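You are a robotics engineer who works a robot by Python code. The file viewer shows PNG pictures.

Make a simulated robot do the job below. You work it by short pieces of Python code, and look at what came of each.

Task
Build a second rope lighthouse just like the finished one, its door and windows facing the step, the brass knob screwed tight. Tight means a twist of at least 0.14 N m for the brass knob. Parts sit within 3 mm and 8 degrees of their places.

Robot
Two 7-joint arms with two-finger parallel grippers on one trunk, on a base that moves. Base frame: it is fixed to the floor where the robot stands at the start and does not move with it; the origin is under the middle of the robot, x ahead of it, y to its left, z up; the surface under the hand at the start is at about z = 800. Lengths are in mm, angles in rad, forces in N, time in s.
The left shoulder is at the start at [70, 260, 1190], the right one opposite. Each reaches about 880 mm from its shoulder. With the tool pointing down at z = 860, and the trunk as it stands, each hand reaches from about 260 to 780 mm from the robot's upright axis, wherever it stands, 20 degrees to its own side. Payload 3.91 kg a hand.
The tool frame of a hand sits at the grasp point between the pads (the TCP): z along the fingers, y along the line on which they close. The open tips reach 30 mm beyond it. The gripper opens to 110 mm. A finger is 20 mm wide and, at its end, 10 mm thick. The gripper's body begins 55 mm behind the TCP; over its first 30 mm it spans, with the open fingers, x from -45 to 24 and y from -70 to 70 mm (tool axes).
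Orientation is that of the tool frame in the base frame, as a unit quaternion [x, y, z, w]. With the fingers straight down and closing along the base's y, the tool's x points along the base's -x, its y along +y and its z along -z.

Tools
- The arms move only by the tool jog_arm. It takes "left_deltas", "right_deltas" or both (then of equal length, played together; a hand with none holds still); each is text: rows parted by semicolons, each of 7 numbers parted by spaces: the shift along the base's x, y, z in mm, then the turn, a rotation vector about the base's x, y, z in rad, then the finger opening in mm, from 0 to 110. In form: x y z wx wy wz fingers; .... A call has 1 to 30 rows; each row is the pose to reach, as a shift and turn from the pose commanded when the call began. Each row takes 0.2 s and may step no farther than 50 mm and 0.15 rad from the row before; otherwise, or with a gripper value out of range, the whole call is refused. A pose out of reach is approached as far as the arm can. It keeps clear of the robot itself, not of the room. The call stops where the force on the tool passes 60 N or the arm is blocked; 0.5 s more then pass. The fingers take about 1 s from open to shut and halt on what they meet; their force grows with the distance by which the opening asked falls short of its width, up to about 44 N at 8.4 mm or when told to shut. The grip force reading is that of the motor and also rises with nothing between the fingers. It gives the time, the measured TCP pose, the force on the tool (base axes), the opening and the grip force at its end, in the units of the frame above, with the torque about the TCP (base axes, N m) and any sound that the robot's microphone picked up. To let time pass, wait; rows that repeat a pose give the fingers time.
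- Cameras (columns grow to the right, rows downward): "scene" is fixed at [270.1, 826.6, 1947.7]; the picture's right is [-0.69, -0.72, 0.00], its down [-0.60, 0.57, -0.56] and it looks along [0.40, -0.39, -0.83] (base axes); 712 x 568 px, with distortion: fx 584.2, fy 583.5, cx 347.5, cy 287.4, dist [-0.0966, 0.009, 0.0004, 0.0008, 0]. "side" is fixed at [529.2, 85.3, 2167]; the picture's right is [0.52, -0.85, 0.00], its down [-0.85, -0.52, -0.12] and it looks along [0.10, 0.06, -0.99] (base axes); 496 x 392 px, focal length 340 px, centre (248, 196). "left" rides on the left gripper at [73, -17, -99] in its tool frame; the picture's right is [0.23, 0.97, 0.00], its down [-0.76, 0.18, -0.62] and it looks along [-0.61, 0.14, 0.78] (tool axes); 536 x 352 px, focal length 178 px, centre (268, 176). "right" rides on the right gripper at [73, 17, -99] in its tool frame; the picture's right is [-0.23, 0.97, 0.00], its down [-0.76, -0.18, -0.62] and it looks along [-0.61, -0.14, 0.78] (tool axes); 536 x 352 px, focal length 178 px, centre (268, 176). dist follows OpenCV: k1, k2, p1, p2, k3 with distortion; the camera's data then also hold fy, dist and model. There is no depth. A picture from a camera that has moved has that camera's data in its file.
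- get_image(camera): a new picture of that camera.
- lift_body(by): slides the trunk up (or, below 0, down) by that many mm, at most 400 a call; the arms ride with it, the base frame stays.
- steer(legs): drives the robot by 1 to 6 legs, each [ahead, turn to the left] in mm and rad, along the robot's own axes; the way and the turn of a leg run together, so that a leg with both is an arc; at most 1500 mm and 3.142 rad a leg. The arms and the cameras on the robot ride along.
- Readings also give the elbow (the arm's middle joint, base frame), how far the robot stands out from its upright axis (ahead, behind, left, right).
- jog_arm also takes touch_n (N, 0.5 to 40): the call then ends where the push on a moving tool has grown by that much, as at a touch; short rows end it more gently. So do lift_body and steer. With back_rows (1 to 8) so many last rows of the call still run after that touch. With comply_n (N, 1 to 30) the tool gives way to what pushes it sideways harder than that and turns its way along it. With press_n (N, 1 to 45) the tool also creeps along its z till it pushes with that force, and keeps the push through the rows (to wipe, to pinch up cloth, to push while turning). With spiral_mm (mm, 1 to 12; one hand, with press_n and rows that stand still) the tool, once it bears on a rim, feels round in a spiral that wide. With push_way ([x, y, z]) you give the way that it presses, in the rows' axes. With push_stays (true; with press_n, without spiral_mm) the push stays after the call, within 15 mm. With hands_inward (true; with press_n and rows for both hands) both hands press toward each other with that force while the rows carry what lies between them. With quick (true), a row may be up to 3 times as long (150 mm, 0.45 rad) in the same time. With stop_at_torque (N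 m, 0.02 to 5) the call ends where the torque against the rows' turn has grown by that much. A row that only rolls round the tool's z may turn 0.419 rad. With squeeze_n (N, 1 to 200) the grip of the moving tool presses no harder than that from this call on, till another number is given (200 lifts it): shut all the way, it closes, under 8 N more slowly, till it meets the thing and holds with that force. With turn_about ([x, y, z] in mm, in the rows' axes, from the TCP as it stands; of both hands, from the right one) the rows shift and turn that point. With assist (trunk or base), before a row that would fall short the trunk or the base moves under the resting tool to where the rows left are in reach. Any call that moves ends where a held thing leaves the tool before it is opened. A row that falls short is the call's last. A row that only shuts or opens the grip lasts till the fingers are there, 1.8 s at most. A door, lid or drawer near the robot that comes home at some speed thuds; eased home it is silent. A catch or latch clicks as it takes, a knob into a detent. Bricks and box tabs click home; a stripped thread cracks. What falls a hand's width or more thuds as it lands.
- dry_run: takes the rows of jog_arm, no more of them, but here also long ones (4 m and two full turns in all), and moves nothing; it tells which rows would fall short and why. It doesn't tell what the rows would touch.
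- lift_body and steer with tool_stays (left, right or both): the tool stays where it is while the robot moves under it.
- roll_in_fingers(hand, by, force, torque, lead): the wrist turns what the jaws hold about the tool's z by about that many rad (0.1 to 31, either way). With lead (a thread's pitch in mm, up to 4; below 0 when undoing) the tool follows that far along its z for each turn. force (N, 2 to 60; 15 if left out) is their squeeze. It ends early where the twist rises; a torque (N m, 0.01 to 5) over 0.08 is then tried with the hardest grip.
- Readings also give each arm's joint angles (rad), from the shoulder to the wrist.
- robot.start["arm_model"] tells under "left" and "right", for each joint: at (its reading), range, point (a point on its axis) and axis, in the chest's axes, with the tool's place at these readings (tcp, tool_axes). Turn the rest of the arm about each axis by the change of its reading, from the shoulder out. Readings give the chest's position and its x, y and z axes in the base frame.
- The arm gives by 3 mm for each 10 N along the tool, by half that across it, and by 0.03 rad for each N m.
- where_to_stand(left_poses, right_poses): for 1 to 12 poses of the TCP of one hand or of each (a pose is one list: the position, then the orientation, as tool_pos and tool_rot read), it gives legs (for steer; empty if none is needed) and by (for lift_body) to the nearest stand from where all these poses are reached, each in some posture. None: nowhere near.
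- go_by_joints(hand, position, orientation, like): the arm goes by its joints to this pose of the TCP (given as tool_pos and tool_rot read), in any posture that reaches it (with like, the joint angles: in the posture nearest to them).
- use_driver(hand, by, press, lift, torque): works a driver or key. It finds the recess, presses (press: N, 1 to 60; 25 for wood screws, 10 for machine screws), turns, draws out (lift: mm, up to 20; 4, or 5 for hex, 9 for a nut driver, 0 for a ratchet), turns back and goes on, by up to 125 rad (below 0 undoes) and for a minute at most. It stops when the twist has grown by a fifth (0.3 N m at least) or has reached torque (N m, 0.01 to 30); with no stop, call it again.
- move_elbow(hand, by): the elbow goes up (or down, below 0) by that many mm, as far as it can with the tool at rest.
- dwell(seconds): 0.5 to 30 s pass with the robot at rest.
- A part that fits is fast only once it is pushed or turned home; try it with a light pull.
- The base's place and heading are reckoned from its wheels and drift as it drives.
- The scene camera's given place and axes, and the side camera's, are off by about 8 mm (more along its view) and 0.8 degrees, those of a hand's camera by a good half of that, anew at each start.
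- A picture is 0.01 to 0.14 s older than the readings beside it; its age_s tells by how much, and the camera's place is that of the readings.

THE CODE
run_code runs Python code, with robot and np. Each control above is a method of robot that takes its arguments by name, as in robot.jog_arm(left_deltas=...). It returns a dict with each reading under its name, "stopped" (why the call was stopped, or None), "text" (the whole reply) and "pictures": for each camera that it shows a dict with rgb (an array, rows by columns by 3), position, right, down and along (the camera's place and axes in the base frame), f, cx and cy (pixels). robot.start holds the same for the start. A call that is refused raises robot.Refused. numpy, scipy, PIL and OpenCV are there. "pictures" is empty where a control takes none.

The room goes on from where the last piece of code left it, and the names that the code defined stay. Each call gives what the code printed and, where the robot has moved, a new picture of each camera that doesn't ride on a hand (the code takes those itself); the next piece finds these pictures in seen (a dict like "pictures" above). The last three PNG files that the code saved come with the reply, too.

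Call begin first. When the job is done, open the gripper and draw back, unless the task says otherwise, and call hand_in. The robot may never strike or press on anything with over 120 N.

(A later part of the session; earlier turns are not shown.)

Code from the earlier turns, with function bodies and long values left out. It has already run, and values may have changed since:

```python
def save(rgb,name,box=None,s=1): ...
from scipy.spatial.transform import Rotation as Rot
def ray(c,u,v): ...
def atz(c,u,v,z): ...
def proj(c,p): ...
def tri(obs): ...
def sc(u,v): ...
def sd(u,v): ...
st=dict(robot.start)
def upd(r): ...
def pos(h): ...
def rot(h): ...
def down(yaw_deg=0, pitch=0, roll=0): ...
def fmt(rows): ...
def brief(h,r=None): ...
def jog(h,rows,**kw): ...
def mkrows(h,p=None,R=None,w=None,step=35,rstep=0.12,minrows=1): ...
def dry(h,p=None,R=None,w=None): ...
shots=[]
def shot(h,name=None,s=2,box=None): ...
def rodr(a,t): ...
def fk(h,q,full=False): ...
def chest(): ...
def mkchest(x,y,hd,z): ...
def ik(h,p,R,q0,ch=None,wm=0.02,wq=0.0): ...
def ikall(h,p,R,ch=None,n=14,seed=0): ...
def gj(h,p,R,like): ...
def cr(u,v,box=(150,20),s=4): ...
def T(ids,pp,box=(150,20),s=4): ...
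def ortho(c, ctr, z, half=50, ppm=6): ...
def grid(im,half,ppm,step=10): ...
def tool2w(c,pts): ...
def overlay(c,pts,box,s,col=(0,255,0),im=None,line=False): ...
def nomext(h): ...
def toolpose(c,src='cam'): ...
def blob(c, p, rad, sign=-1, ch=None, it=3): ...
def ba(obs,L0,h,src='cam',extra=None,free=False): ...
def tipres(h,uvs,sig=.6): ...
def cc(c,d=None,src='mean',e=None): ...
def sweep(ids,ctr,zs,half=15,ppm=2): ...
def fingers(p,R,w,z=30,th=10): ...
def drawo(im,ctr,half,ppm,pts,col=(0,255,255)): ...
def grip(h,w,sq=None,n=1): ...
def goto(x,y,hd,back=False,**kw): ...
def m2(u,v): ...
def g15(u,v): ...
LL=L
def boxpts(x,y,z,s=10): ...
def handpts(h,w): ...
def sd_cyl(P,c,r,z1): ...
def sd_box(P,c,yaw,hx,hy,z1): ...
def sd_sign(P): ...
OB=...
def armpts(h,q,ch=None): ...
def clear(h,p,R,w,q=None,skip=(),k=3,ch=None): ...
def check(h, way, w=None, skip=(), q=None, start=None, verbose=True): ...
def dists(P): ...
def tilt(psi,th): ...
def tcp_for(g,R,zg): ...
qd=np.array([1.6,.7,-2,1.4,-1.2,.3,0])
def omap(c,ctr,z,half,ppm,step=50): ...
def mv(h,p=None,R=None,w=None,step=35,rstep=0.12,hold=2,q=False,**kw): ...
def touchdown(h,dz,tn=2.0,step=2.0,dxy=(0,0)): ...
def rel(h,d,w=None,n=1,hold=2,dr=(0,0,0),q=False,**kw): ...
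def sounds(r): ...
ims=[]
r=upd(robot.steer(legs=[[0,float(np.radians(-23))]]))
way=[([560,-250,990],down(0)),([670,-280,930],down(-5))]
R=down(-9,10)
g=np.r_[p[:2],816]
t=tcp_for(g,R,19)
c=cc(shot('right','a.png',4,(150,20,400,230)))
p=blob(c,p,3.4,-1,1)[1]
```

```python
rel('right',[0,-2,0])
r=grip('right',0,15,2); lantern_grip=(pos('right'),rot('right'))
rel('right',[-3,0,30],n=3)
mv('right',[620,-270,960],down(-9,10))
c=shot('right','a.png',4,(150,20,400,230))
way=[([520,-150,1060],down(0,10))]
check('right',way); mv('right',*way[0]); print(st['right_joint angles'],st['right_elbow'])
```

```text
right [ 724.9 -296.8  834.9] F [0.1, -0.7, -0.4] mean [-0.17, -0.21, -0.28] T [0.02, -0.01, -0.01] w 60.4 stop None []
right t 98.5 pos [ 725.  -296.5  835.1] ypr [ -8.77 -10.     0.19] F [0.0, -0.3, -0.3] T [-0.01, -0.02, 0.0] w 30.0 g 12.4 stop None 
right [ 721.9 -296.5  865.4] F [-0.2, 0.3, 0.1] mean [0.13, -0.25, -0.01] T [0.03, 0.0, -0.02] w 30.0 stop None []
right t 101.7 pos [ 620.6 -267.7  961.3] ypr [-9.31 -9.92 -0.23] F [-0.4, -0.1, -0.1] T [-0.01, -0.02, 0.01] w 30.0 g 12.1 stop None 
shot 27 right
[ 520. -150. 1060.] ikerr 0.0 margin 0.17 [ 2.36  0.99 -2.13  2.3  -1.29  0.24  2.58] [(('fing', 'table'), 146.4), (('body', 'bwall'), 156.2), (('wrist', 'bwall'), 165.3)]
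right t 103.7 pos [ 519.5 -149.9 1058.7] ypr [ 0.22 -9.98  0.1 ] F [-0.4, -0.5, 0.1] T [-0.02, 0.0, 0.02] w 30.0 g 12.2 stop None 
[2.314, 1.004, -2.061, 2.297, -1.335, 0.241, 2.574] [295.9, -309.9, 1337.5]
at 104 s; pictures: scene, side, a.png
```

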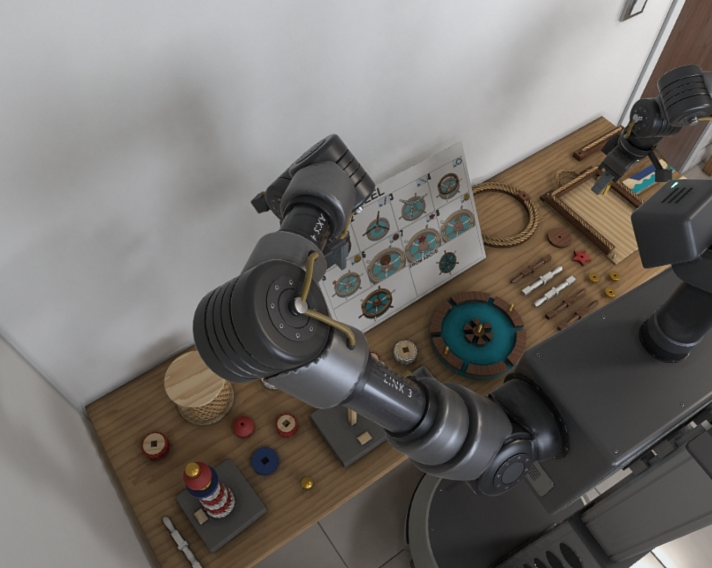

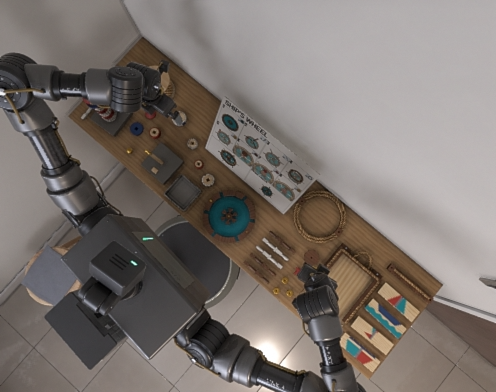

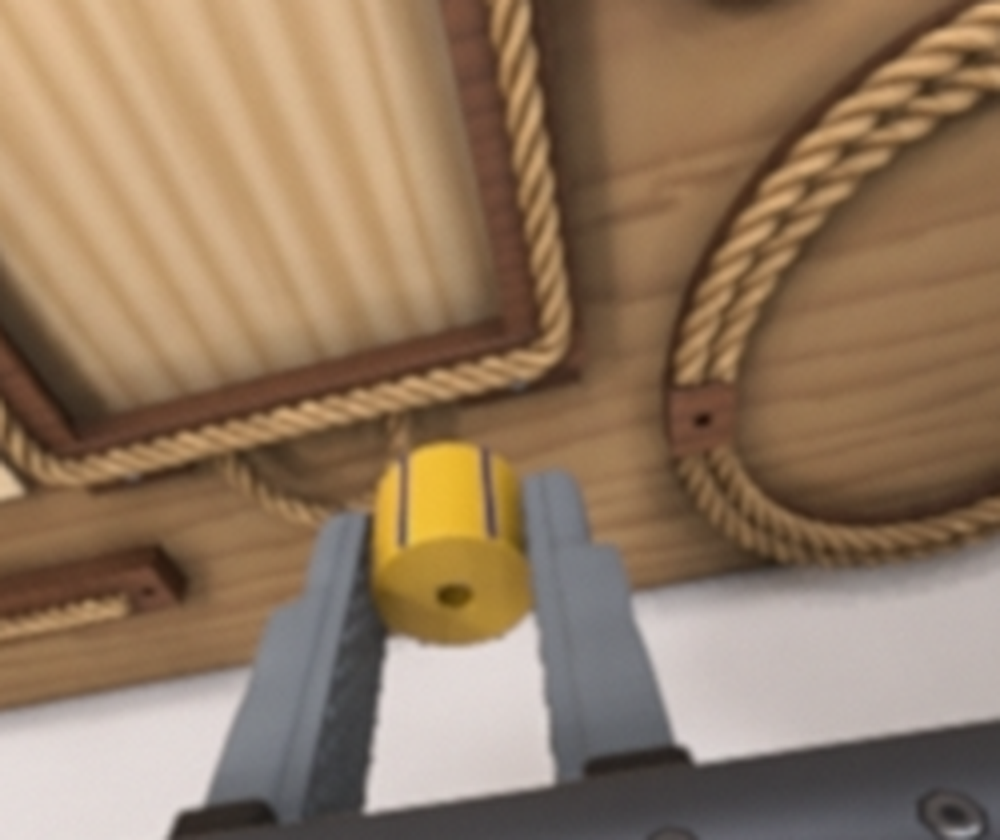

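```python
def jpath(h,q0,q1,ch=None,w=110,n=16):
    ch=ch or chest(); dd={};ps=[]
    for t in np.linspace(0,1,n):
        q=q0+(q1-q0)*t; a,B=fk(h,q); p=ch[1]@a+ch[0]; ps.append(p)
        for b in clear(h,p,Rot.from_matrix(ch[1]@B),w,q,ch=ch): dd[b[1:]]=min(dd.get(b[1:],999),b[0])
    ps=np.array(ps); dev=np.linalg.norm(ps-np.linspace(ps[0],ps[-1],n),axis=1).max()
    print('dev %.0f zmin %.0f'%(dev,ps[:,2].min()),sorted(dd.items(),key=lambda x:x[1])[:3])
for hd in(-20,-30,-40):
  for z in (1190,1270):
    ch=mkchest(194,298,hd,z); print(hd,z)
    for R in(down(-150),down(-100),down(-100,12),down(-30,12)):
        q,e,m,el=ik('left',[813,862,833],R,qd,ch); print('  R1',q,'%.1f %.2f'%(e,m),el,clear('left',np.array([813,862,833.]),R,70,q,('R1','table'),ch=ch))
```

```text
-20 1190
  R1 [ 1.49  1.3  -1.9   0.95 -1.22  0.21 -1.  ] 0.0 0.24 [ 592.1   808.86 1169.71] [(-8.5, 'cam', 'lwall'), (3.0, 'body', 'spool'), (18.4, 'body', 'lwall')]
  R1 [ 1.49  1.3  -1.9   0.95 -1.22  0.21 -0.13] 0.0 0.24 [ 592.07  808.89 1169.65] [(-24.4, 'cam', 'lwall'), (24.8, 'body', 'spool'), (27.9, 'wrist', 'lwall')]
  R1 [ 1.51  1.18 -2.16  0.66 -1.18  0.68 -0.26] 0.0 0.28 [ 621.43  780.89 1162.85] [(-45.7, 'cam', 'lwall'), (-11.6, 'wrist', 'lwall'), (20.2, 'arm', 'lwall')]
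  R1 [ 1.16  1.45 -1.49  1.12 -1.07  0.19  1.1 ] 0.0 0.39 [ 542.15  843.76 1162.45] [(7.8, 'body', 'lwall'), (11.7, 'body', 'spool'), (13.7, 'wrist', 'lwall')]
-20 1270
  R1 [ 1.16  1.19 -1.75  0.78 -1.06  0.27 -1.03] 0.0 0.41 [ 608.65  785.47 1198.49] [(-8.5, 'cam', 'lwall'), (3.0, 'body', 'spool'), (18.4, 'body', 'lwall')]
  R1 [ 1.16  1.19 -1.74  0.78 -1.06  0.27 -0.15] 0.0 0.40 [ 608.59  785.49 1198.37] [(-24.4, 'cam', 'lwall'), (24.8, 'body', 'spool'), (27.9, 'wrist', 'lwall')]
  R1 [ 1.22  1.07 -2.16  0.5  -0.9   0.85 -0.12] 0.0 0.41 [ 632.81  754.3  1182.63] [(-45.7, 'cam', 'lwall'), (-11.6, 'wrist', 'lwall'), (26.6, 'body', 'lwall')]
  R1 [ 0.87  1.34 -1.38  0.97 -0.89  0.24  1.09] 0.0 0.58 [ 560.    825.6  1199.23] [(7.8, 'body', 'lwall'), (11.7, 'body', 'spool'), (13.7, 'wrist', 'lwall')]
-30 1190
  R1 [-0.42  1.72 -0.38  1.16 -0.86  0.42 -0.77] 0.1 0.61 [ 611.    791.4  1219.61] [(-8.5, 'cam', 'lwall'), (3.0, 'body', 'spool'), (18.4, 'body', 'lwall')]
  R1 [-0.42  1.72 -0.38  1.16 -0.85  0.42  0.1 ] 0.0 0.61 [ 611.21  791.2  1220.07] [(-24.4, 'cam', 'lwall'), (24.8, 'body', 'spool'), (27.9, 'wrist', 'lwall')]
  R1 [ 1.32  1.46 -1.88  0.7  -1.24  0.6  -0.36] 0.0 0.23 [ 628.62  777.64 1163.09] [(-45.7, 'cam', 'lwall'), (-11.6, 'wrist', 'lwall'), (13.4, 'arm', 'lwall')]
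  R1 [ 0.27  1.75 -1.13  1.28 -0.54  0.43  1.41] 0.0 0.82 [ 574.93  813.88 1232.25] [(7.8, 'body', 'lwall'), (11.7, 'body', 'spool'), (13.7, 'wrist', 'lwall')]
-30 1270
  R1 [ 0.7   1.45 -1.39  0.92 -0.95  0.31 -0.96] 0.0 0.52 [ 616.91  783.39 1215.75] [(-8.5, 'cam', 'lwall'), (3.0, 'body', 'spool'), (18.4, 'body', 'lwall')]
  R1 [ 0.7   1.45 -1.39  0.92 -0.95  0.31 -0.09] 0.0 0.52 [ 616.86  783.42 1215.7 ] [(-24.4, 'cam', 'lwall'), (24.8, 'body', 'spool'), (27.9, 'wrist', 'lwall')]
  R1 [ 0.93  1.34 -1.81  0.61 -0.9   0.78 -0.17] 0.0 0.56 [ 642.18  756.38 1194.1 ] [(-45.7, 'cam', 'lwall'), (-11.6, 'wrist', 'lwall'), (26.6, 'body', 'lwall')]
  R1 [ 0.11  1.57 -1.04  1.12 -0.48  0.41  1.37] 0.0 0.99 [ 589.8   806.58 1245.66] [(7.8, 'body', 'lwall'), (11.7, 'body', 'spool'), (13.7, 'wrist', 'lwall')]
-40 1190
  R1 [ 0.41  1.81 -1.54  1.21 -0.53  0.54 -0.63] 0.1 0.75 [ 637.73  754.29 1245.8 ] [(-8.5, 'cam', 'lwall'), (3.0, 'body', 'spool'), (18.4, 'body', 'lwall')]
  R1 [ 0.44  1.81 -1.55  1.21 -0.55  0.54  0.23] 0.1 0.75 [ 636.47  755.44 1244.59] [(-24.4, 'cam', 'lwall'), (24.8, 'body', 'spool'), (27.9, 'wrist', 'lwall')]
  R1 [ 0.32  1.75 -1.62  1.03 -0.27  0.89  0.34] 0.0 0.81 [ 647.05  750.23 1226.09] [(-45.7, 'cam', 'lwall'), (-11.6, 'wrist', 'lwall'), (26.6, 'body', 'lwall')]
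  R1 [ 0.74  1.88 -1.87  1.28 -0.28  0.51  1.5 ] 0.1 0.68 [ 601.08  777.63 1249.03] [(7.8, 'body', 'lwall'), (11.7, 'body', 'spool'), (13.7, 'wrist', 'lwall')]
-40 1270
  R1 [-0.06  1.64 -1.31  1.07 -0.24  0.55 -0.46] 0.0 0.93 [ 664.39  738.07 1264.6 ] [(-8.5, 'cam', 'lwall'), (3.0, 'body', 'spool'), (18.4, 'body', 'lwall')]
  R1 [-0.06  1.64 -1.31  1.07 -0.24  0.55  0.41] 0.0 0.93 [ 664.39  738.06 1264.63] [(-24.4, 'cam', 'lwall'), (24.8, 'body', 'spool'), (27.9, 'wrist', 'lwall')]
  R1 [-0.14  1.55 -1.34  0.83  0.02  0.9   0.54] 0.0 0.80 [ 658.69  740.39 1231.23] [(-45.7, 'cam', 'lwall'), (-11.6, 'wrist', 'lwall'), (26.6, 'arm', 'lwall')]
  R1 [-0.15  1.64 -1.52  1.1   0.35  0.48  1.92] 0.0 0.92 [ 659.28  742.47 1265.86] [(7.8, 'body', 'lwall'), (11.7, 'body', 'spool'), (13.7, 'wrist', 'lwall')]
at 104 s; pictures: none, as the robot has not moved
```

```python
r=upd(robot.steer(legs=[[0,float(np.radians(-15))]])); print(r['stopped'],st['robot x, y, heading']); brief('left'); brief('right')
way=[([760,680,1150],down(-170)),([780,800,1130],down(-150)),([790,800,1000],down(-170))]
check('left',way)
print(robot.dry_run(left_deltas=fmt(mkrows('left',*way[0],step=50)))['text'])
```

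```text
None [196.5, 300.6, -0.512]
left t 105.5 pos [ 738.7  374.2 1180.2] ypr [159.72   0.23  -0.04] F [0.9, -0.7, 0.2] T [0.03, -0.01, -0.04] w 110.0 g 0.1 stop None 
right t 105.5 pos [ 392.1 -219.6 1058.3] ypr [-15.11  -9.94   0.05] F [0.1, 0.2, -1.4] T [0.02, 0.03, 0.06] w 30.0 g 11.9 stop None 
[ 760.  680. 1150.] ikerr 0.0 margin 0.11 [ 0.12  2.36 -0.35  1.87 -1.13  0.69 -0.62] [(('cam', 'bwall'), 45.9), (('wrist', 'bwall'), 100.1), (('body', 'bwall'), 116.4)]
[ 780.  800. 1130.] ikerr 0.0 margin 0.21 [ 0.06  2.32 -0.64  1.54 -1.04  0.77 -0.63] [(('cam', 'lwall'), 57.9), (('body', 'lwall'), 84.8), (('cam', 'bwall'), 86.1)]
[ 790.  800. 1000.] ikerr 0.0 margin 0.29 [ 0.01  2.12 -0.7   1.61 -0.86  0.52 -0.85] [(('cam', 'lwall'), 62.3), (('cam', 'bwall'), 71.3), (('body', 'fin'), 72.5)]
every row is in reach
at 105 s; pictures: scene, side
```

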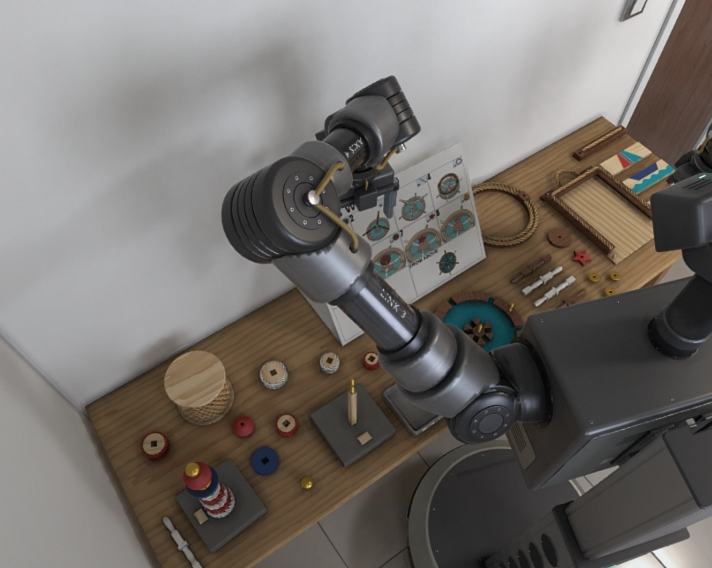

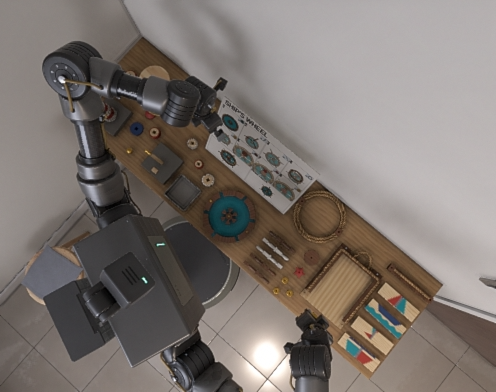

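```python
def go(h,way,w=None,skip=(),minc=12,shots_=True,**kw):
    wc=check(h,way,w,skip)
    if wc<minc: print('NOT MOVED, clearance',wc); raise RuntimeError('clear')
    out=[]
    for p,R in way:
        rows=mkrows(h,p,R,w,step=50,rstep=.15)
        t=robot.dry_run(**{h+'_deltas':fmt(rows[:30])})['text']
        if 'every row' not in t: print(t); raise RuntimeError('dry')
        mv(h,p,R,w,**kw)
        if st['stopped']: raise RuntimeError('stopped')
        if shots_: out.append(shot(h)['id'])
    print(st[h+'_joint angles'],st[h+'_elbow'])
    return out
def mont(ids,name,box=(0,0,536,230),s=1.5,cols=2):
    ims=[np.asarray(shots[i]['rgb'])[box[1]:box[3],box[0]:box[2]] for i in ids]
    while len(ims)%cols: ims.append(np.zeros_like(ims[0]))
    save(np.vstack([np.hstack(ims[k:k+cols]) for k in range(0,len(ims),cols)]),name,None,s)
a=go('left',[([740,680,1150],down(-170)),([770,810,1130],down(-150)),([790,810,1000],down(-175)),([770,830,1000],down(-185,20))])
mont(a,'a.png')
```

```text
[ 740.  680. 1150.] ikerr 0.0 margin 0.11 [ 0.19  2.37 -0.37  1.95 -1.14  0.68 -0.59] [(('cam', 'bwall'), 47.9), (('wrist', 'bwall'), 102.0), (('fing', 'fin'), 114.6)]
[ 770.  810. 1130.] ikerr 0.0 margin 0.20 [ 0.1   2.33 -0.68  1.55 -1.04  0.76 -0.65] [(('cam', 'lwall'), 49.6), (('body', 'lwall'), 76.5), (('fing', 'fin'), 79.4)]
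[ 790.  810. 1000.] ikerr 0.0 margin 0.29 [ 0.    2.12 -0.72  1.59 -0.85  0.54 -0.96] [(('cam', 'lwall'), 54.8), (('fing', 'lwall'), 67.6), (('body', 'lwall'), 69.1)]
[ 770.  830. 1000.] ikerr 0.1 margin 0.35 [-0.51  2.21 -0.64  1.36 -0.84  0.93 -1.24] [(('fing', 'lwall'), 49.4), (('body', 'lwall'), 52.8), (('cam', 'bwall'), 53.7)]
left t 108.1 pos [ 738.9  683.4 1149.3] ypr [-170.02   -0.01    0.11] F [-0.5, 0.6, 0.2] T [-0.03, 0.01, 0.0] w 110.0 g 0.0 stop None 
shot 28 left
left t 109.8 pos [ 770.5  806.1 1131.3] ypr [-149.87    0.14   -0.08] F [-0.2, -0.4, -1.3] T [0.04, 0.0, 0.01] w 110.0 g 0.0 stop None 
shot 29 left
left t 111.5 pos [ 791.2  811.7 1000.2] ypr [-175.07   -0.11   -0.  ] F [-0.5, -0.3, -0.4] T [0.0, -0.03, -0.03] w 110.0 g 0.1 stop None 
shot 30 left
left t 113.4 pos [ 769.5  829.5 1000.6] ypr [175.1  -20.05   0.05] F [0.1, 0.1, 0.1] T [0.02, 0.0, 0.01] w 110.0 g 0.0 stop None 
shot 31 left
[-0.456, 2.145, -0.524, 1.319, -1.077, 0.852, -1.363] [639.9, 723.1, 1352.8]
at 113 s; pictures: scene, side, a.png
```

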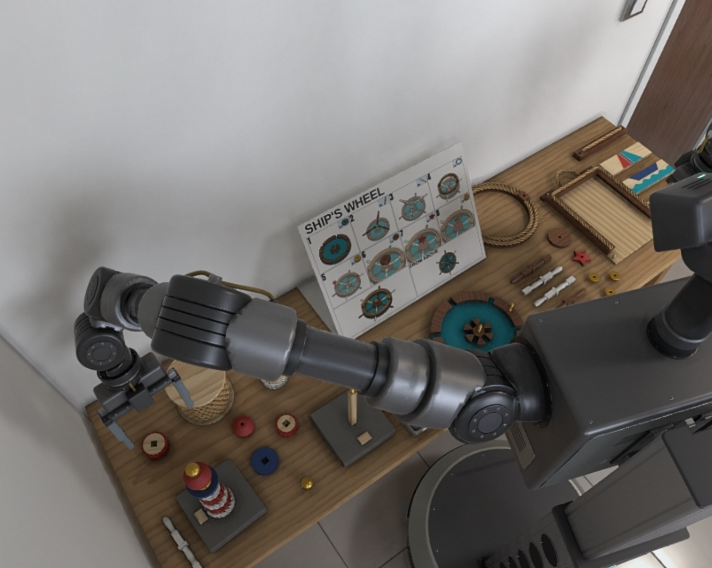

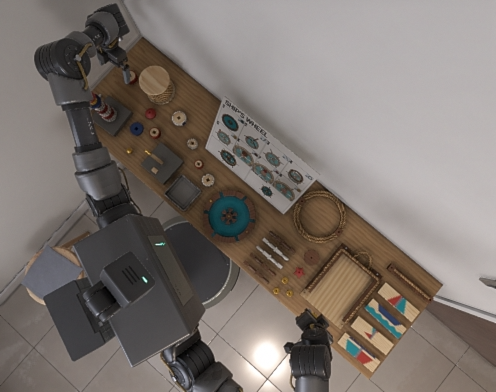

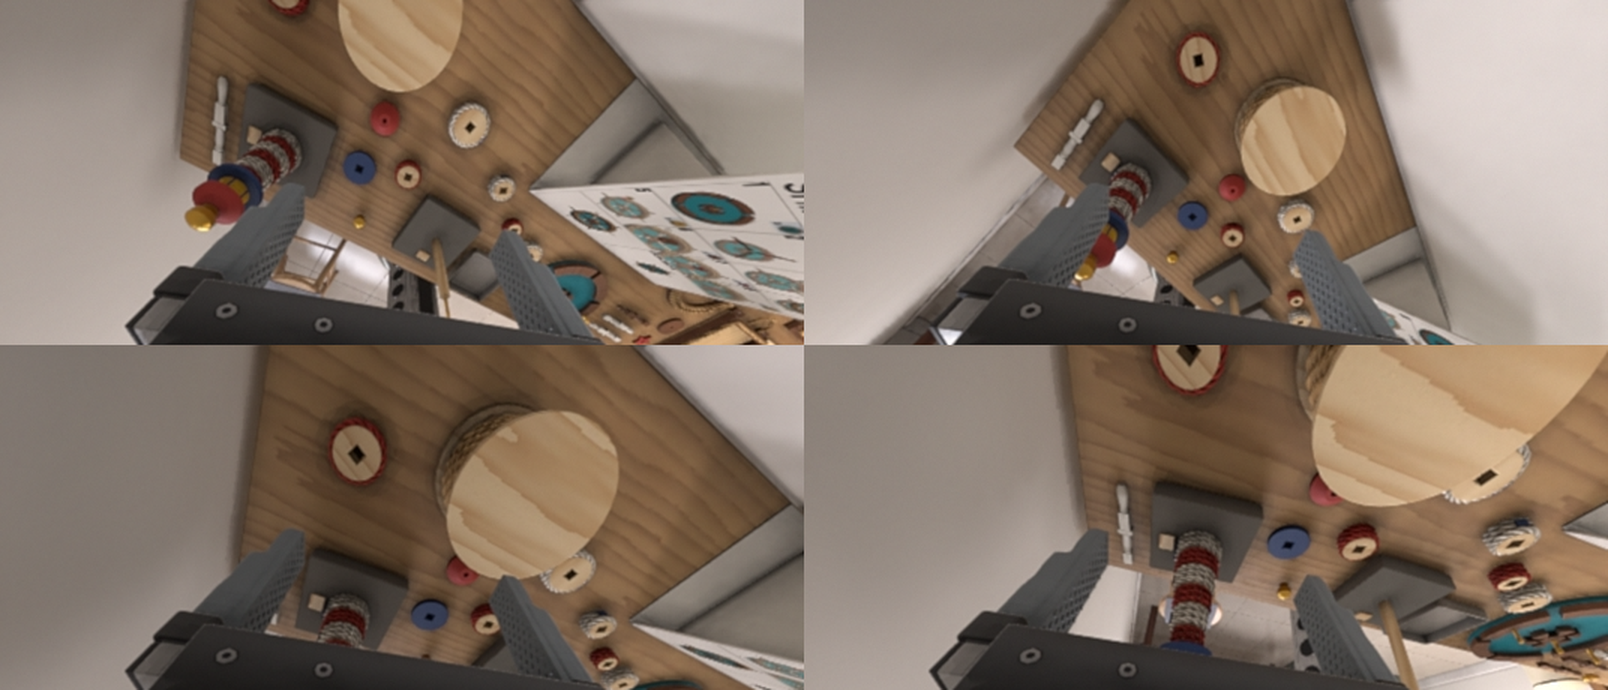

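```python
print('spool',sweep([29,30,31],(815,725),np.arange(860,940,1.),20))
print('table',sweep([29,30,31],(760,830),np.arange(785,815,.5),22))
man2={'R1':[(29,g15(1198,61)),(30,g15(357,454)),(31,g15(1188,352))],'blue':[(28,g15(359,168)),(29,g15(1192,216)),(30,g15(429,615)),(31,g15(1288,543))],'R2':[(28,g15(407,177)),(29,g15(1232,238)),(31,g15(1359,548))],'W1':[(28,g15(470,127)),(29,g15(1296,220)),(30,g15(570,574)),(31,g15(1486,477))]}
for n,o in man2.items(): print(n,tri([(cc(i),*uv) for i,uv in o]),LL[n])
print(atz(cc(30),*g15(262,380),800),atz(cc(30),*g15(243,550),800),atz(cc(29),*g15(1014,146),800))
z=sweep([29,30,31],(815,725),np.arange(860,940,1.),20)[0]
save(np.hstack([omap(cc(30),(800,800),z,180,2,20),omap(cc(30),(800,800),800,180,2,20)]),'a.png')
save(np.hstack([shots[28]['rgb'][40:170,100:230],shots[29]['rgb'][70:200,160:290],shots[31]['rgb'][100:230,200:330]]),'b.png',None,4)
```

```text
spool (np.float64(911.0), np.float32(0.92287093))
table (np.float64(812.0), np.float32(0.68873787))
R1 (array([811.94, 860.91, 837.66]), array([0.39, 1.11, 0.73])) [813.09 862.34 817.47]
blue (array([638.98, 721.65, 806.21]), array([1.9 , 0.65, 1.94, 1.72])) [639.02 719.23 808.11]
R2 (array([663.  , 644.39, 824.27]), array([0.71, 0.9 , 0.7 ])) [663.54 641.35 823.17]
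W1 (array([764.44, 589.75, 822.56]), array([1.93, 0.68, 1.72, 1.76])) [765.04 588.32 824.82]
[835.31 953.23 800.  ] [661.4  976.79 800.  ] [540.66 997.56 800.  ]
at 113 s; pictures: a.png, b.png
```

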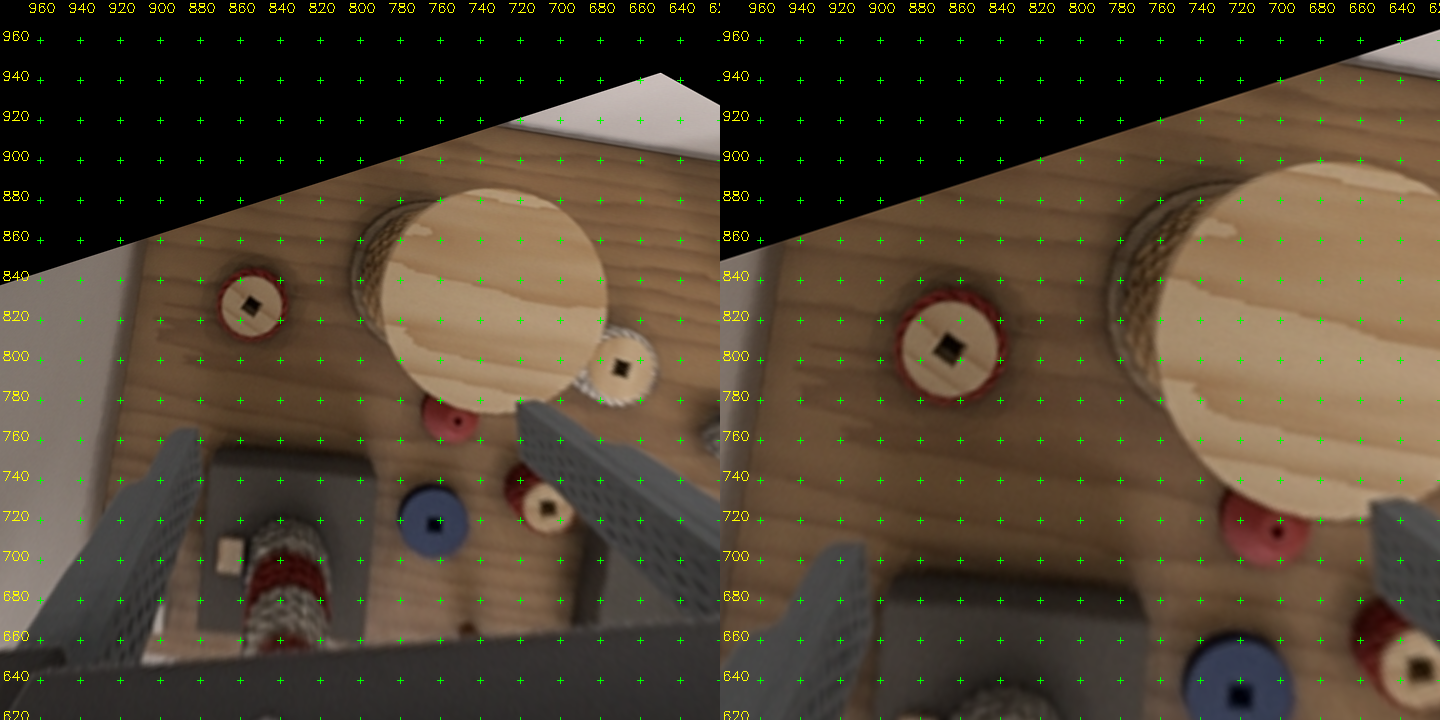

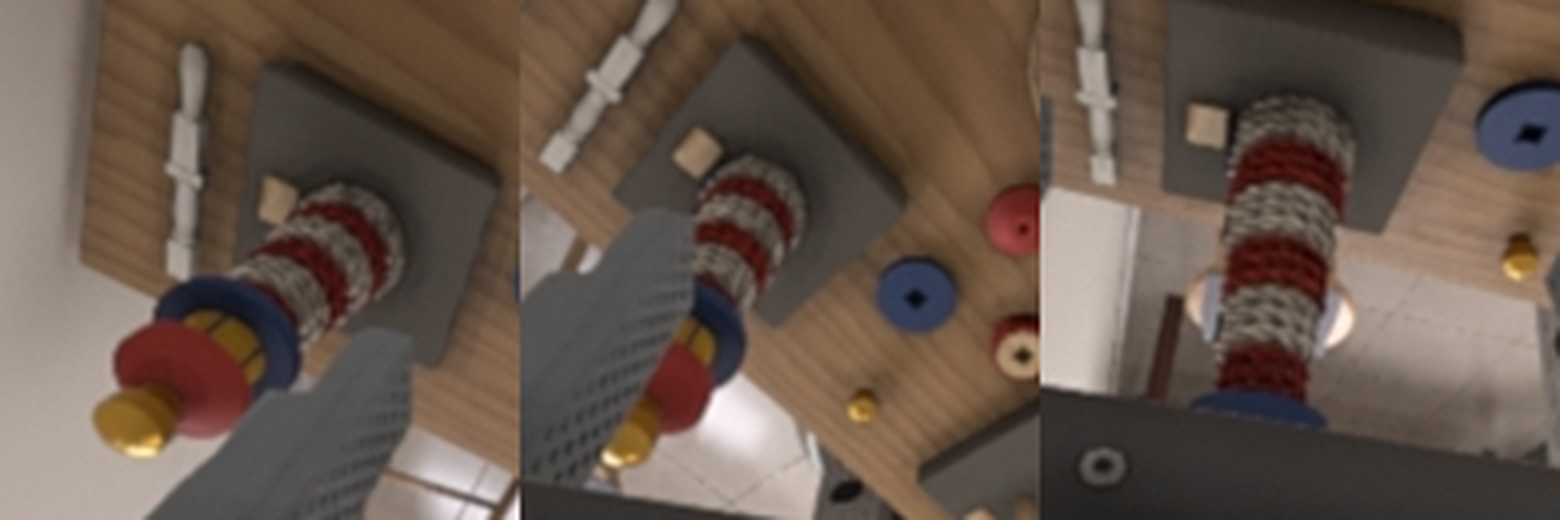

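```python
OB['spool']=('c',[830,731],58,912); OB['R1']=('c',[812,861],27,826); OB['fin']=('c',[631,837],30,1055)
_d2=dists
def dists(P):
    o=_d2(P); o['lwall']=o['lwall']+4; return o
res=[]
for yaw in range(-360,0,10):
    for pit in range(-35,31,5):
        R=down(yaw,pit); t=tcp_for([812,861,817],R,19); cl=clear('left',t,R,68,None,('R1','table'))
        res.append((cl[0][0],yaw,pit,cl))
res.sort(key=lambda x:-x[0])
for r_ in res[:14]:
    R=down(r_[1],r_[2]); t=tcp_for([812,861,817],R,19); q0=np.array([-.3,1.75,-.5,1.15,-.8,.45,np.radians(r_[1]+105)])
    q,e,m,el=ik('left',t,R,q0,wq=.01); print(r_[1:],q,round(e,1),round(m,2),[c for c in clear('left',t,R,68,q,('R1','table'),k=30) if c[1]=='arm'][:1])
```

```text
(-50, 5, [(14.8, 'body', 'spool'), (16.3, 'cam', 'lwall'), (16.6, 'body', 'lwall')]) [-0.18  1.73 -0.65  1.21 -0.74  0.46  1.01] 0.0 0.73 [(49.2, 'arm', 'lwall')]
(-300, -5, [(13.3, 'cam', 'spool'), (16.0, 'wrist', 'lwall'), (17.6, 'body', 'lwall')]) [-0.83  1.95 -0.58  1.2  -0.13  0.71 -2.91] 0.0 0.09 [(50.9, 'arm', 'lwall')]
(-260, -5, [(12.3, 'cam', 'spool'), (15.8, 'wrist', 'lwall'), (19.2, 'body', 'lwall')]) [-0.52  1.81 -0.53  1.2  -0.52  0.6  -2.5 ] 0.0 0.5 [(50.1, 'arm', 'lwall')]
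(-290, -5, [(11.9, 'cam', 'spool'), (15.1, 'wrist', 'lwall'), (25.2, 'body', 'lwall')]) [-0.76  1.91 -0.55  1.2  -0.24  0.69 -2.82] 0.0 0.19 [(50.9, 'arm', 'lwall')]
(-250, -5, [(11.9, 'body', 'lwall'), (14.7, 'cam', 'spool'), (17.1, 'wrist', 'lwall')]) [-0.43  1.79 -0.55  1.21 -0.59  0.56 -2.38] 0.0 0.62 [(49.7, 'arm', 'lwall')]
(-190, -25, [(11.9, 'wrist', 'fin'), (16.1, 'body', 'spool'), (21.5, 'body', 'lwall')]) [ 0.01  1.86 -1.28  1.51  0.11  0.18 -1.14] 0.0 0.71 [(-23.4, 'arm', 'fin')]
(-190, -20, [(11.8, 'body', 'spool'), (21.4, 'fing', 'spool'), (21.7, 'body', 'lwall')]) [ 0.02  1.85 -1.19  1.48 -0.07  0.24 -1.17] 0.0 0.71 [(-5.7, 'arm', 'fin')]
(-280, -5, [(11.7, 'cam', 'spool'), (14.8, 'wrist', 'lwall'), (34.6, 'body', 'lwall')]) [-0.69  1.88 -0.53  1.2  -0.34  0.67 -2.72] 0.0 0.29 [(50.7, 'arm', 'lwall')]
(-270, -5, [(11.7, 'cam', 'spool'), (15.0, 'wrist', 'lwall'), (27.0, 'body', 'lwall')]) [-0.61  1.85 -0.53  1.2  -0.43  0.64 -2.61] 0.0 0.39 [(50.4, 'arm', 'lwall')]
(-230, 5, [(11.4, 'body', 'spool'), (12.6, 'cam', 'spool'), (15.0, 'body', 'lwall')]) [-0.7   1.84 -0.28  1.22 -0.73  0.46 -2.01] 0.0 0.45 [(79.8, 'arm', 'lwall')]
(-20, 25, [(11.3, 'body', 'spool'), (11.8, 'body', 'lwall'), (13.1, 'cam', 'fin')]) [ 0.07  1.84 -1.32  1.45  0.12  0.3   1.83] 0.0 0.73 [(-16.9, 'arm', 'fin')]
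(-60, 0, [(11.2, 'cam', 'lwall'), (18.6, 'body', 'spool'), (28.1, 'body', 'lwall')]) [-0.43  1.74 -0.38  1.2  -0.83  0.42  0.83] 0.0 0.64 [(62.2, 'arm', 'lwall')]
(-200, -15, [(10.9, 'body', 'lwall'), (15.5, 'body', 'spool'), (22.7, 'wrist', 'lwall')]) [ 0.01  1.83 -1.09  1.4  -0.24  0.37 -1.39] 0.0 0.74 [(16.6, 'arm', 'fin')]
(-310, -5, [(10.8, 'body', 'lwall'), (17.3, 'cam', 'spool'), (17.4, 'wrist', 'lwall')]) [-0.89  1.98 -0.61  1.19 -0.02  0.72 -3.  ] 0.0 0.0 [(50.6, 'arm', 'lwall')]
at 113 s; pictures: none, as the robot has not moved
```

```python
R=down(-52,4); t=tcp_for([812,861,817],R,19)
a=go('left',[([790,810,1010],down(-150,5)),([790,815,1010],down(-90,0)),(t+[0,-8,135],R),(t+[0,0,90],R)],w=70,skip=('R1',),minc=10)
mont(a,'a.png')
print(tri([(cc(i),*blob(cc(i),[812,861,824],7,-1)[0]) for i in [29,30,31]+a[1:]]))
print('spool',sweep([29,30,31]+a[:2],(815,725),np.arange(860,940,1.),20))
```

```text
[ 790.  810. 1010.] ikerr 0.0 margin 0.43 [-0.06  2.11 -0.65  1.5  -0.95  0.66 -0.6 ] [(('cam', 'lwall'), 44.6), (('body', 'lwall'), 57.8), (('fing', 'spool'), 60.1)]
[ 790.  815. 1010.] ikerr 0.0 margin 0.46 [ 0.06  2.11 -0.71  1.57 -0.94  0.54  0.47] [(('cam', 'lwall'), 26.4), (('body', 'fin'), 52.0), (('fing', 'spool'), 67.0)]
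[811.18 854.04 970.95] ikerr 0.0 margin 0.50 [ 0.03  1.98 -0.74  1.35 -0.89  0.59  1.  ] [(('cam', 'lwall'), 22.8), (('body', 'lwall'), 26.4), (('wrist', 'lwall'), 31.0)]
[811.18 862.04 925.95] ikerr 0.0 margin 0.64 [-0.02  1.91 -0.75  1.31 -0.82  0.55  1.  ] [(('cam', 'lwall'), 14.9), (('body', 'lwall'), 18.5), (('wrist', 'lwall'), 23.1)]
left t 115.4 pos [ 791.8  810.3 1009.9] ypr [-149.96   -5.15    0.16] F [-0.3, -0.4, 0.9] T [-0.01, -0.04, -0.02] w 70.0 g 0.0 stop None 
shot 32 left
left t 118.5 pos [ 787.7  816.3 1008.8] ypr [-90.08   0.     0.  ] F [-0.1, 0.3, 0.8] T [0.02, 0.01, 0.0] w 70.0 g 0.0 stop None 
shot 33 left
left t 120.3 pos [812.7 853.7 972.4] ypr [-52.    -3.74  -0.09] F [-0.9, 1.4, 0.3] T [-0.03, -0.01, 0.01] w 70.0 g 0.0 stop None 
shot 34 left
left t 121.4 pos [810.2 861.9 924.9] ypr [-52.    -3.95   0.01] F [0.2, -0.7, 0.7] T [-0.02, -0.02, -0.02] w 70.0 g 0.0 stop None 
shot 35 left
[0.223, 1.805, -0.731, 1.236, -1.11, 0.422, 0.827] [574.0, 815.1, 1261.3]
(array([811.02, 861.59, 823.74]), array([0.72, 1.56, 1.04, 1.41, 0.08, 0.63]))
spool (np.float64(903.0), np.float32(0.6241787))
at 121 s; pictures: scene, side, a.png
```

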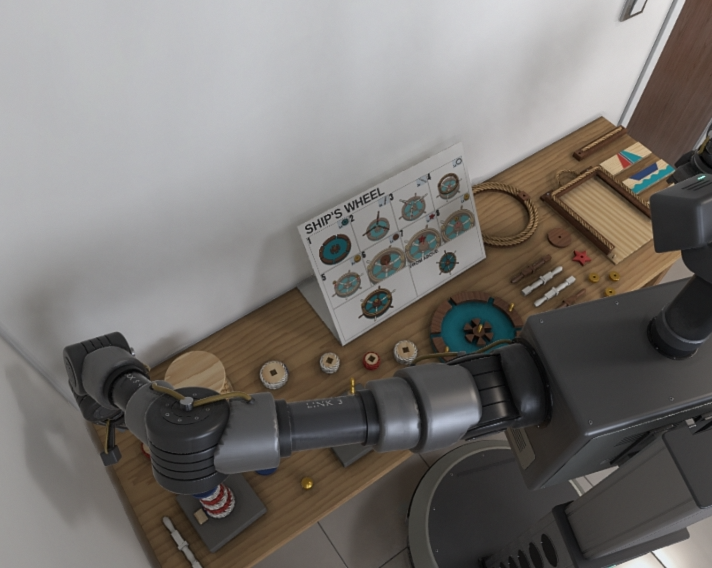

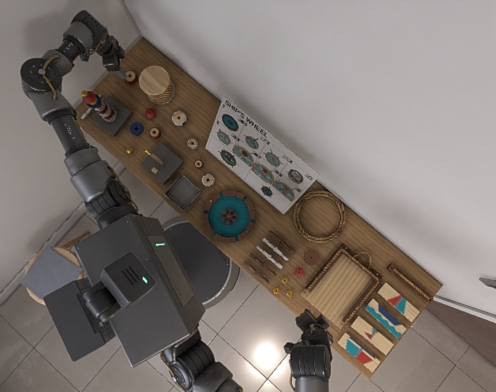

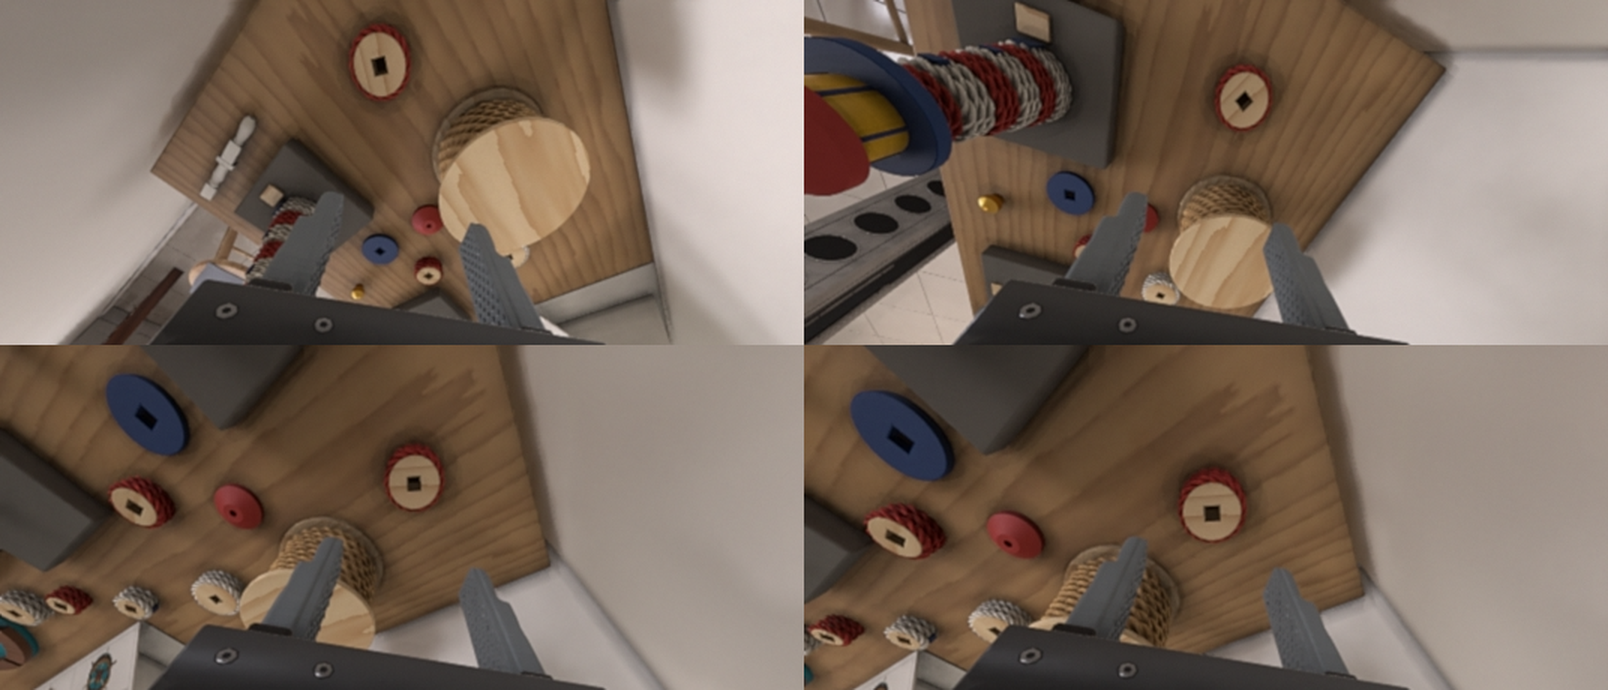

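```python
R=down(-52,4); t=tcp_for([811,861.6,817],R,19)
check('left',[(t,R)],w=70,skip=('R1','table'))
mv('left',t+[0,0,35],R,step=12,touch_n=3.5)
if not st['stopped']:
    c=cc(shot('left')); p=blob(c,[811,861.6,824],7,-1)[1]; print(p)
    mv('left',t,R,step=8,touch_n=3.5)
c=cc(shot('left','a.png',3,(100,20,436,230))); p=blob(c,[811,861.6,824],7,-1)[1]; print(p,c['tR'].inv().apply(p-c['tp']))
print(st['left_joint angles'],st['left_elbow'])
```

```text
[810.18 862.64 835.95] ikerr 0.0 margin 0.49 [ 0.07  1.67 -0.72  1.16 -0.94  0.38  0.85] [(('cam', 'lwall'), 14.5), (('body', 'spool'), 16.9), (('body', 'lwall'), 18.0)]
left t 124.1 pos [811.2 862.4 870.2] ypr [-52.1   -4.36  -0.04] F [-0.4, 0.1, -0.9] T [0.01, 0.0, 0.01] w 70.0 g 0.0 stop None 
shot 36 left
[810.18 861.28 824.  ]
left t 126.1 pos [808.9 862.3 837.1] ypr [-52.1   -3.89  -0.14] F [-0.1, -0.2, 0.0] T [-0.02, 0.06, 0.06] w 70.0 g 0.0 stop None 
shot 37 left
[809.84 862.85 824.  ] [ 0.63  0.76 12.2 ]
[0.211, 1.651, -0.81, 1.154, -0.995, 0.351, 0.812] [586.1, 813.7, 1201.3]
at 126 s; pictures: scene, side, a.png
```

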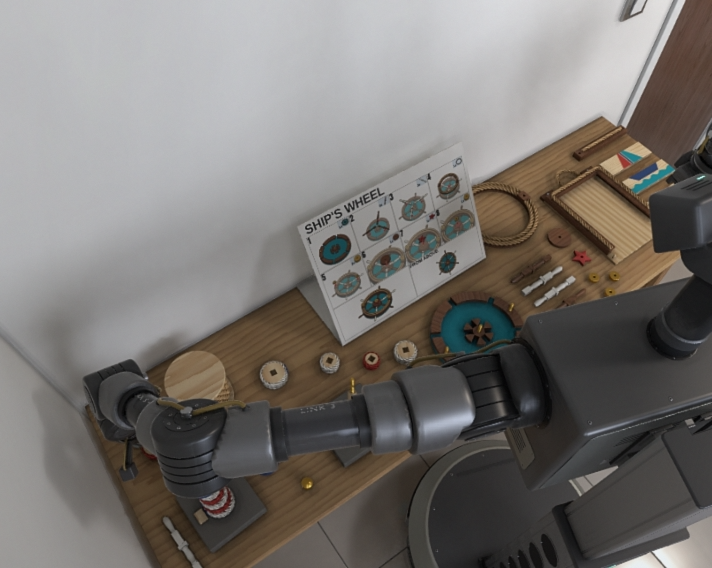

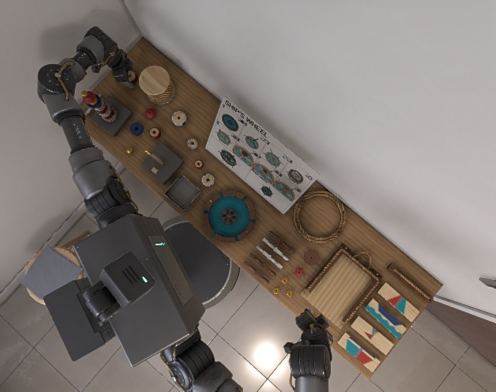

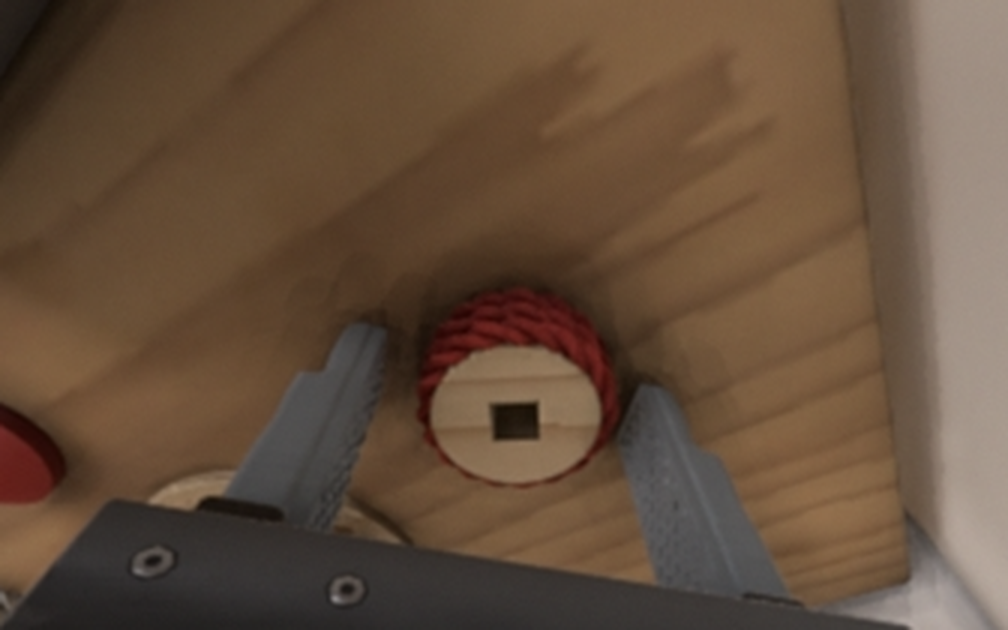

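```python
r=grip('left',0,18,2); gz=pos('left')[2]
del OB['R1']
mv('left',pos('left')+[0,-2,100],step=15,touch_n=5)
a=go('left',[([790,820,1000],down(-52,4))],w=0)
mont(a,'a.png',cols=1,s=2)
check('left',[([760,680,1000],down(-90,4)),([705,565,930],down(-120,4)),([700,555,837],down(-120,4))],w=70,skip=('table',))
```

```text
left t 127.8 pos [808.7 861.8 837.4] ypr [-52.1   -3.79  -0.19] F [0.2, -0.7, 0.5] T [0.04, -0.01, -0.04] w 52.3 g 16.3 stop None 
left t 132.3 pos [810.5 859.7 937.2] ypr [-52.1   -3.79  -0.19] F [-0.6, -0.4, -0.6] T [-0.01, 0.02, 0.0] w 52.3 g 16.8 stop None 
[ 790.  820. 1000.] ikerr 0.0 margin 0.42 [ 0.21  2.05 -0.76  1.54 -0.98  0.51  1.08] [(('cam', 'lwall'), 38.5), (('body', 'lwall'), 42.1), (('wrist', 'lwall'), 46.7)]
left t 133.8 pos [ 789.8  821.4 1001.2] ypr [-52.11  -4.15   0.12] F [-0.1, 0.4, -0.1] T [-0.01, -0.02, 0.0] w 52.3 g 16.7 stop None 
shot 38 left
[0.374, 1.957, -0.723, 1.492, -1.211, 0.422, 0.972] [542.8, 815.3, 1311.1]
[ 760.  680. 1000.] ikerr 0.0 margin 0.41 [ 0.09  2.11 -0.52  1.98 -0.93  0.38  0.87] [(('cam', 'fin'), 51.4), (('fing', 'spool'), 57.4), (('body', 'fin'), 66.4)]
[705. 565. 930.] ikerr 0.0 margin 0.22 [-0.34  2.04 -0.12  2.3  -0.87  0.08  0.78] [(('body', 'post'), 45.4), (('fing', 'spool'), 49.1), (('fing', 'W1'), 74.6)]
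[700. 555. 837.] ikerr 0.0 margin 0.24 [-0.82  1.99  0.08  2.21 -0.71 -0.13  0.74] [(('fing', 'plate'), 12.7), (('fing', 'W1'), 23.3), (('fing', 'W3'), 25.7)]
at 134 s; pictures: scene, side, a.png
```

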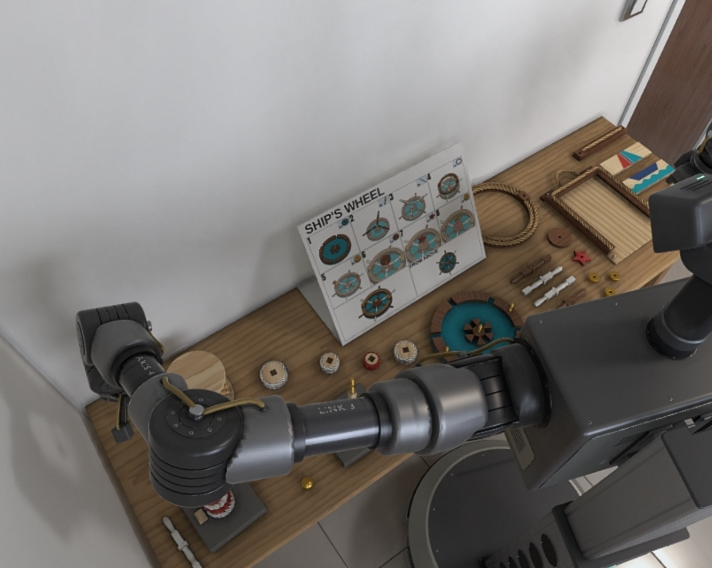

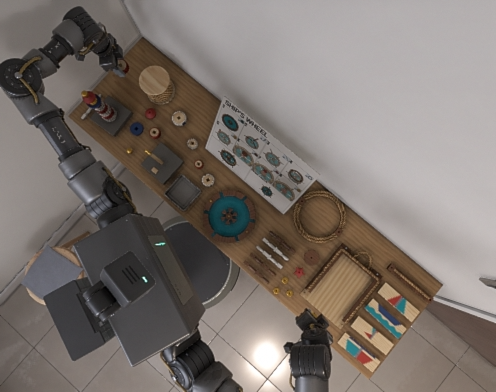

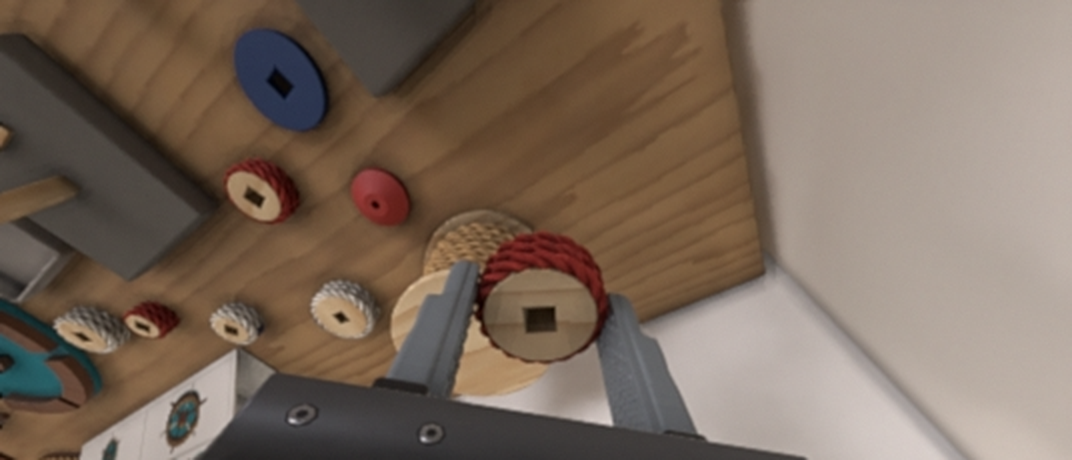

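```python
R=down(-120,4)
a=go('left',[([765,680,1000],down(-90,4)),([705,562,930],R),([703,557,885],R)],w=0)
c=cc(a[-1]); im=omap(c,(702,555),815,130,3.5,20)
th=np.linspace(0,2*np.pi,50); drawo(im,(702,555),130,3.5,np.c_[702+27*np.cos(th),555+27*np.sin(th)])
for f_ in fingers(np.array([703,557,837]),R,68): drawo(im,(702,555),130,3.5,f_)
save(im,'b.png'); mont(a,'a.png')
```

```text
[ 765.  680. 1000.] ikerr 0.0 margin 0.41 [ 0.07  2.11 -0.51  1.96 -0.93  0.39  0.87] [(('cam', 'fin'), 52.4), (('fing', 'spool'), 57.7), (('body', 'fin'), 67.4)]
[705. 562. 930.] ikerr 0.0 margin 0.21 [-0.36  2.04 -0.11  2.3  -0.86  0.08  0.79] [(('body', 'post'), 44.4), (('fing', 'spool'), 58.8), (('fing', 'W1'), 77.3)]
[703. 557. 885.] ikerr 0.0 margin 0.25 [-0.58  2.   -0.02  2.27 -0.81 -0.04  0.77] [(('fing', 'W1'), 40.1), (('body', 'post'), 41.2), (('fing', 'W3'), 46.4)]
left t 135.7 pos [765.9 680.1 999. ] ypr [-89.74  -3.97  -0.41] F [0.4, 1.1, -1.2] T [0.01, 0.01, 0.02] w 52.3 g 16.4 stop None 
shot 39 left
left t 137.4 pos [701.3 562.2 926.9] ypr [-119.87   -3.84    0.69] F [0.8, -0.1, -0.1] T [0.01, -0.01, 0.02] w 52.3 g 16.5 stop None 
shot 40 left
left t 138.6 pos [703.  554.7 885.3] ypr [-119.68   -4.21   -0.06] F [-0.2, 0.5, 0.4] T [-0.01, 0.03, -0.03] w 52.3 g 16.8 stop None 
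shot 41 left
[-0.6, 1.885, 0.141, 2.258, -0.984, -0.035, 0.77] [643.4, 759.8, 1272.0]
at 139 s; pictures: scene, side, b.png, a.png
```

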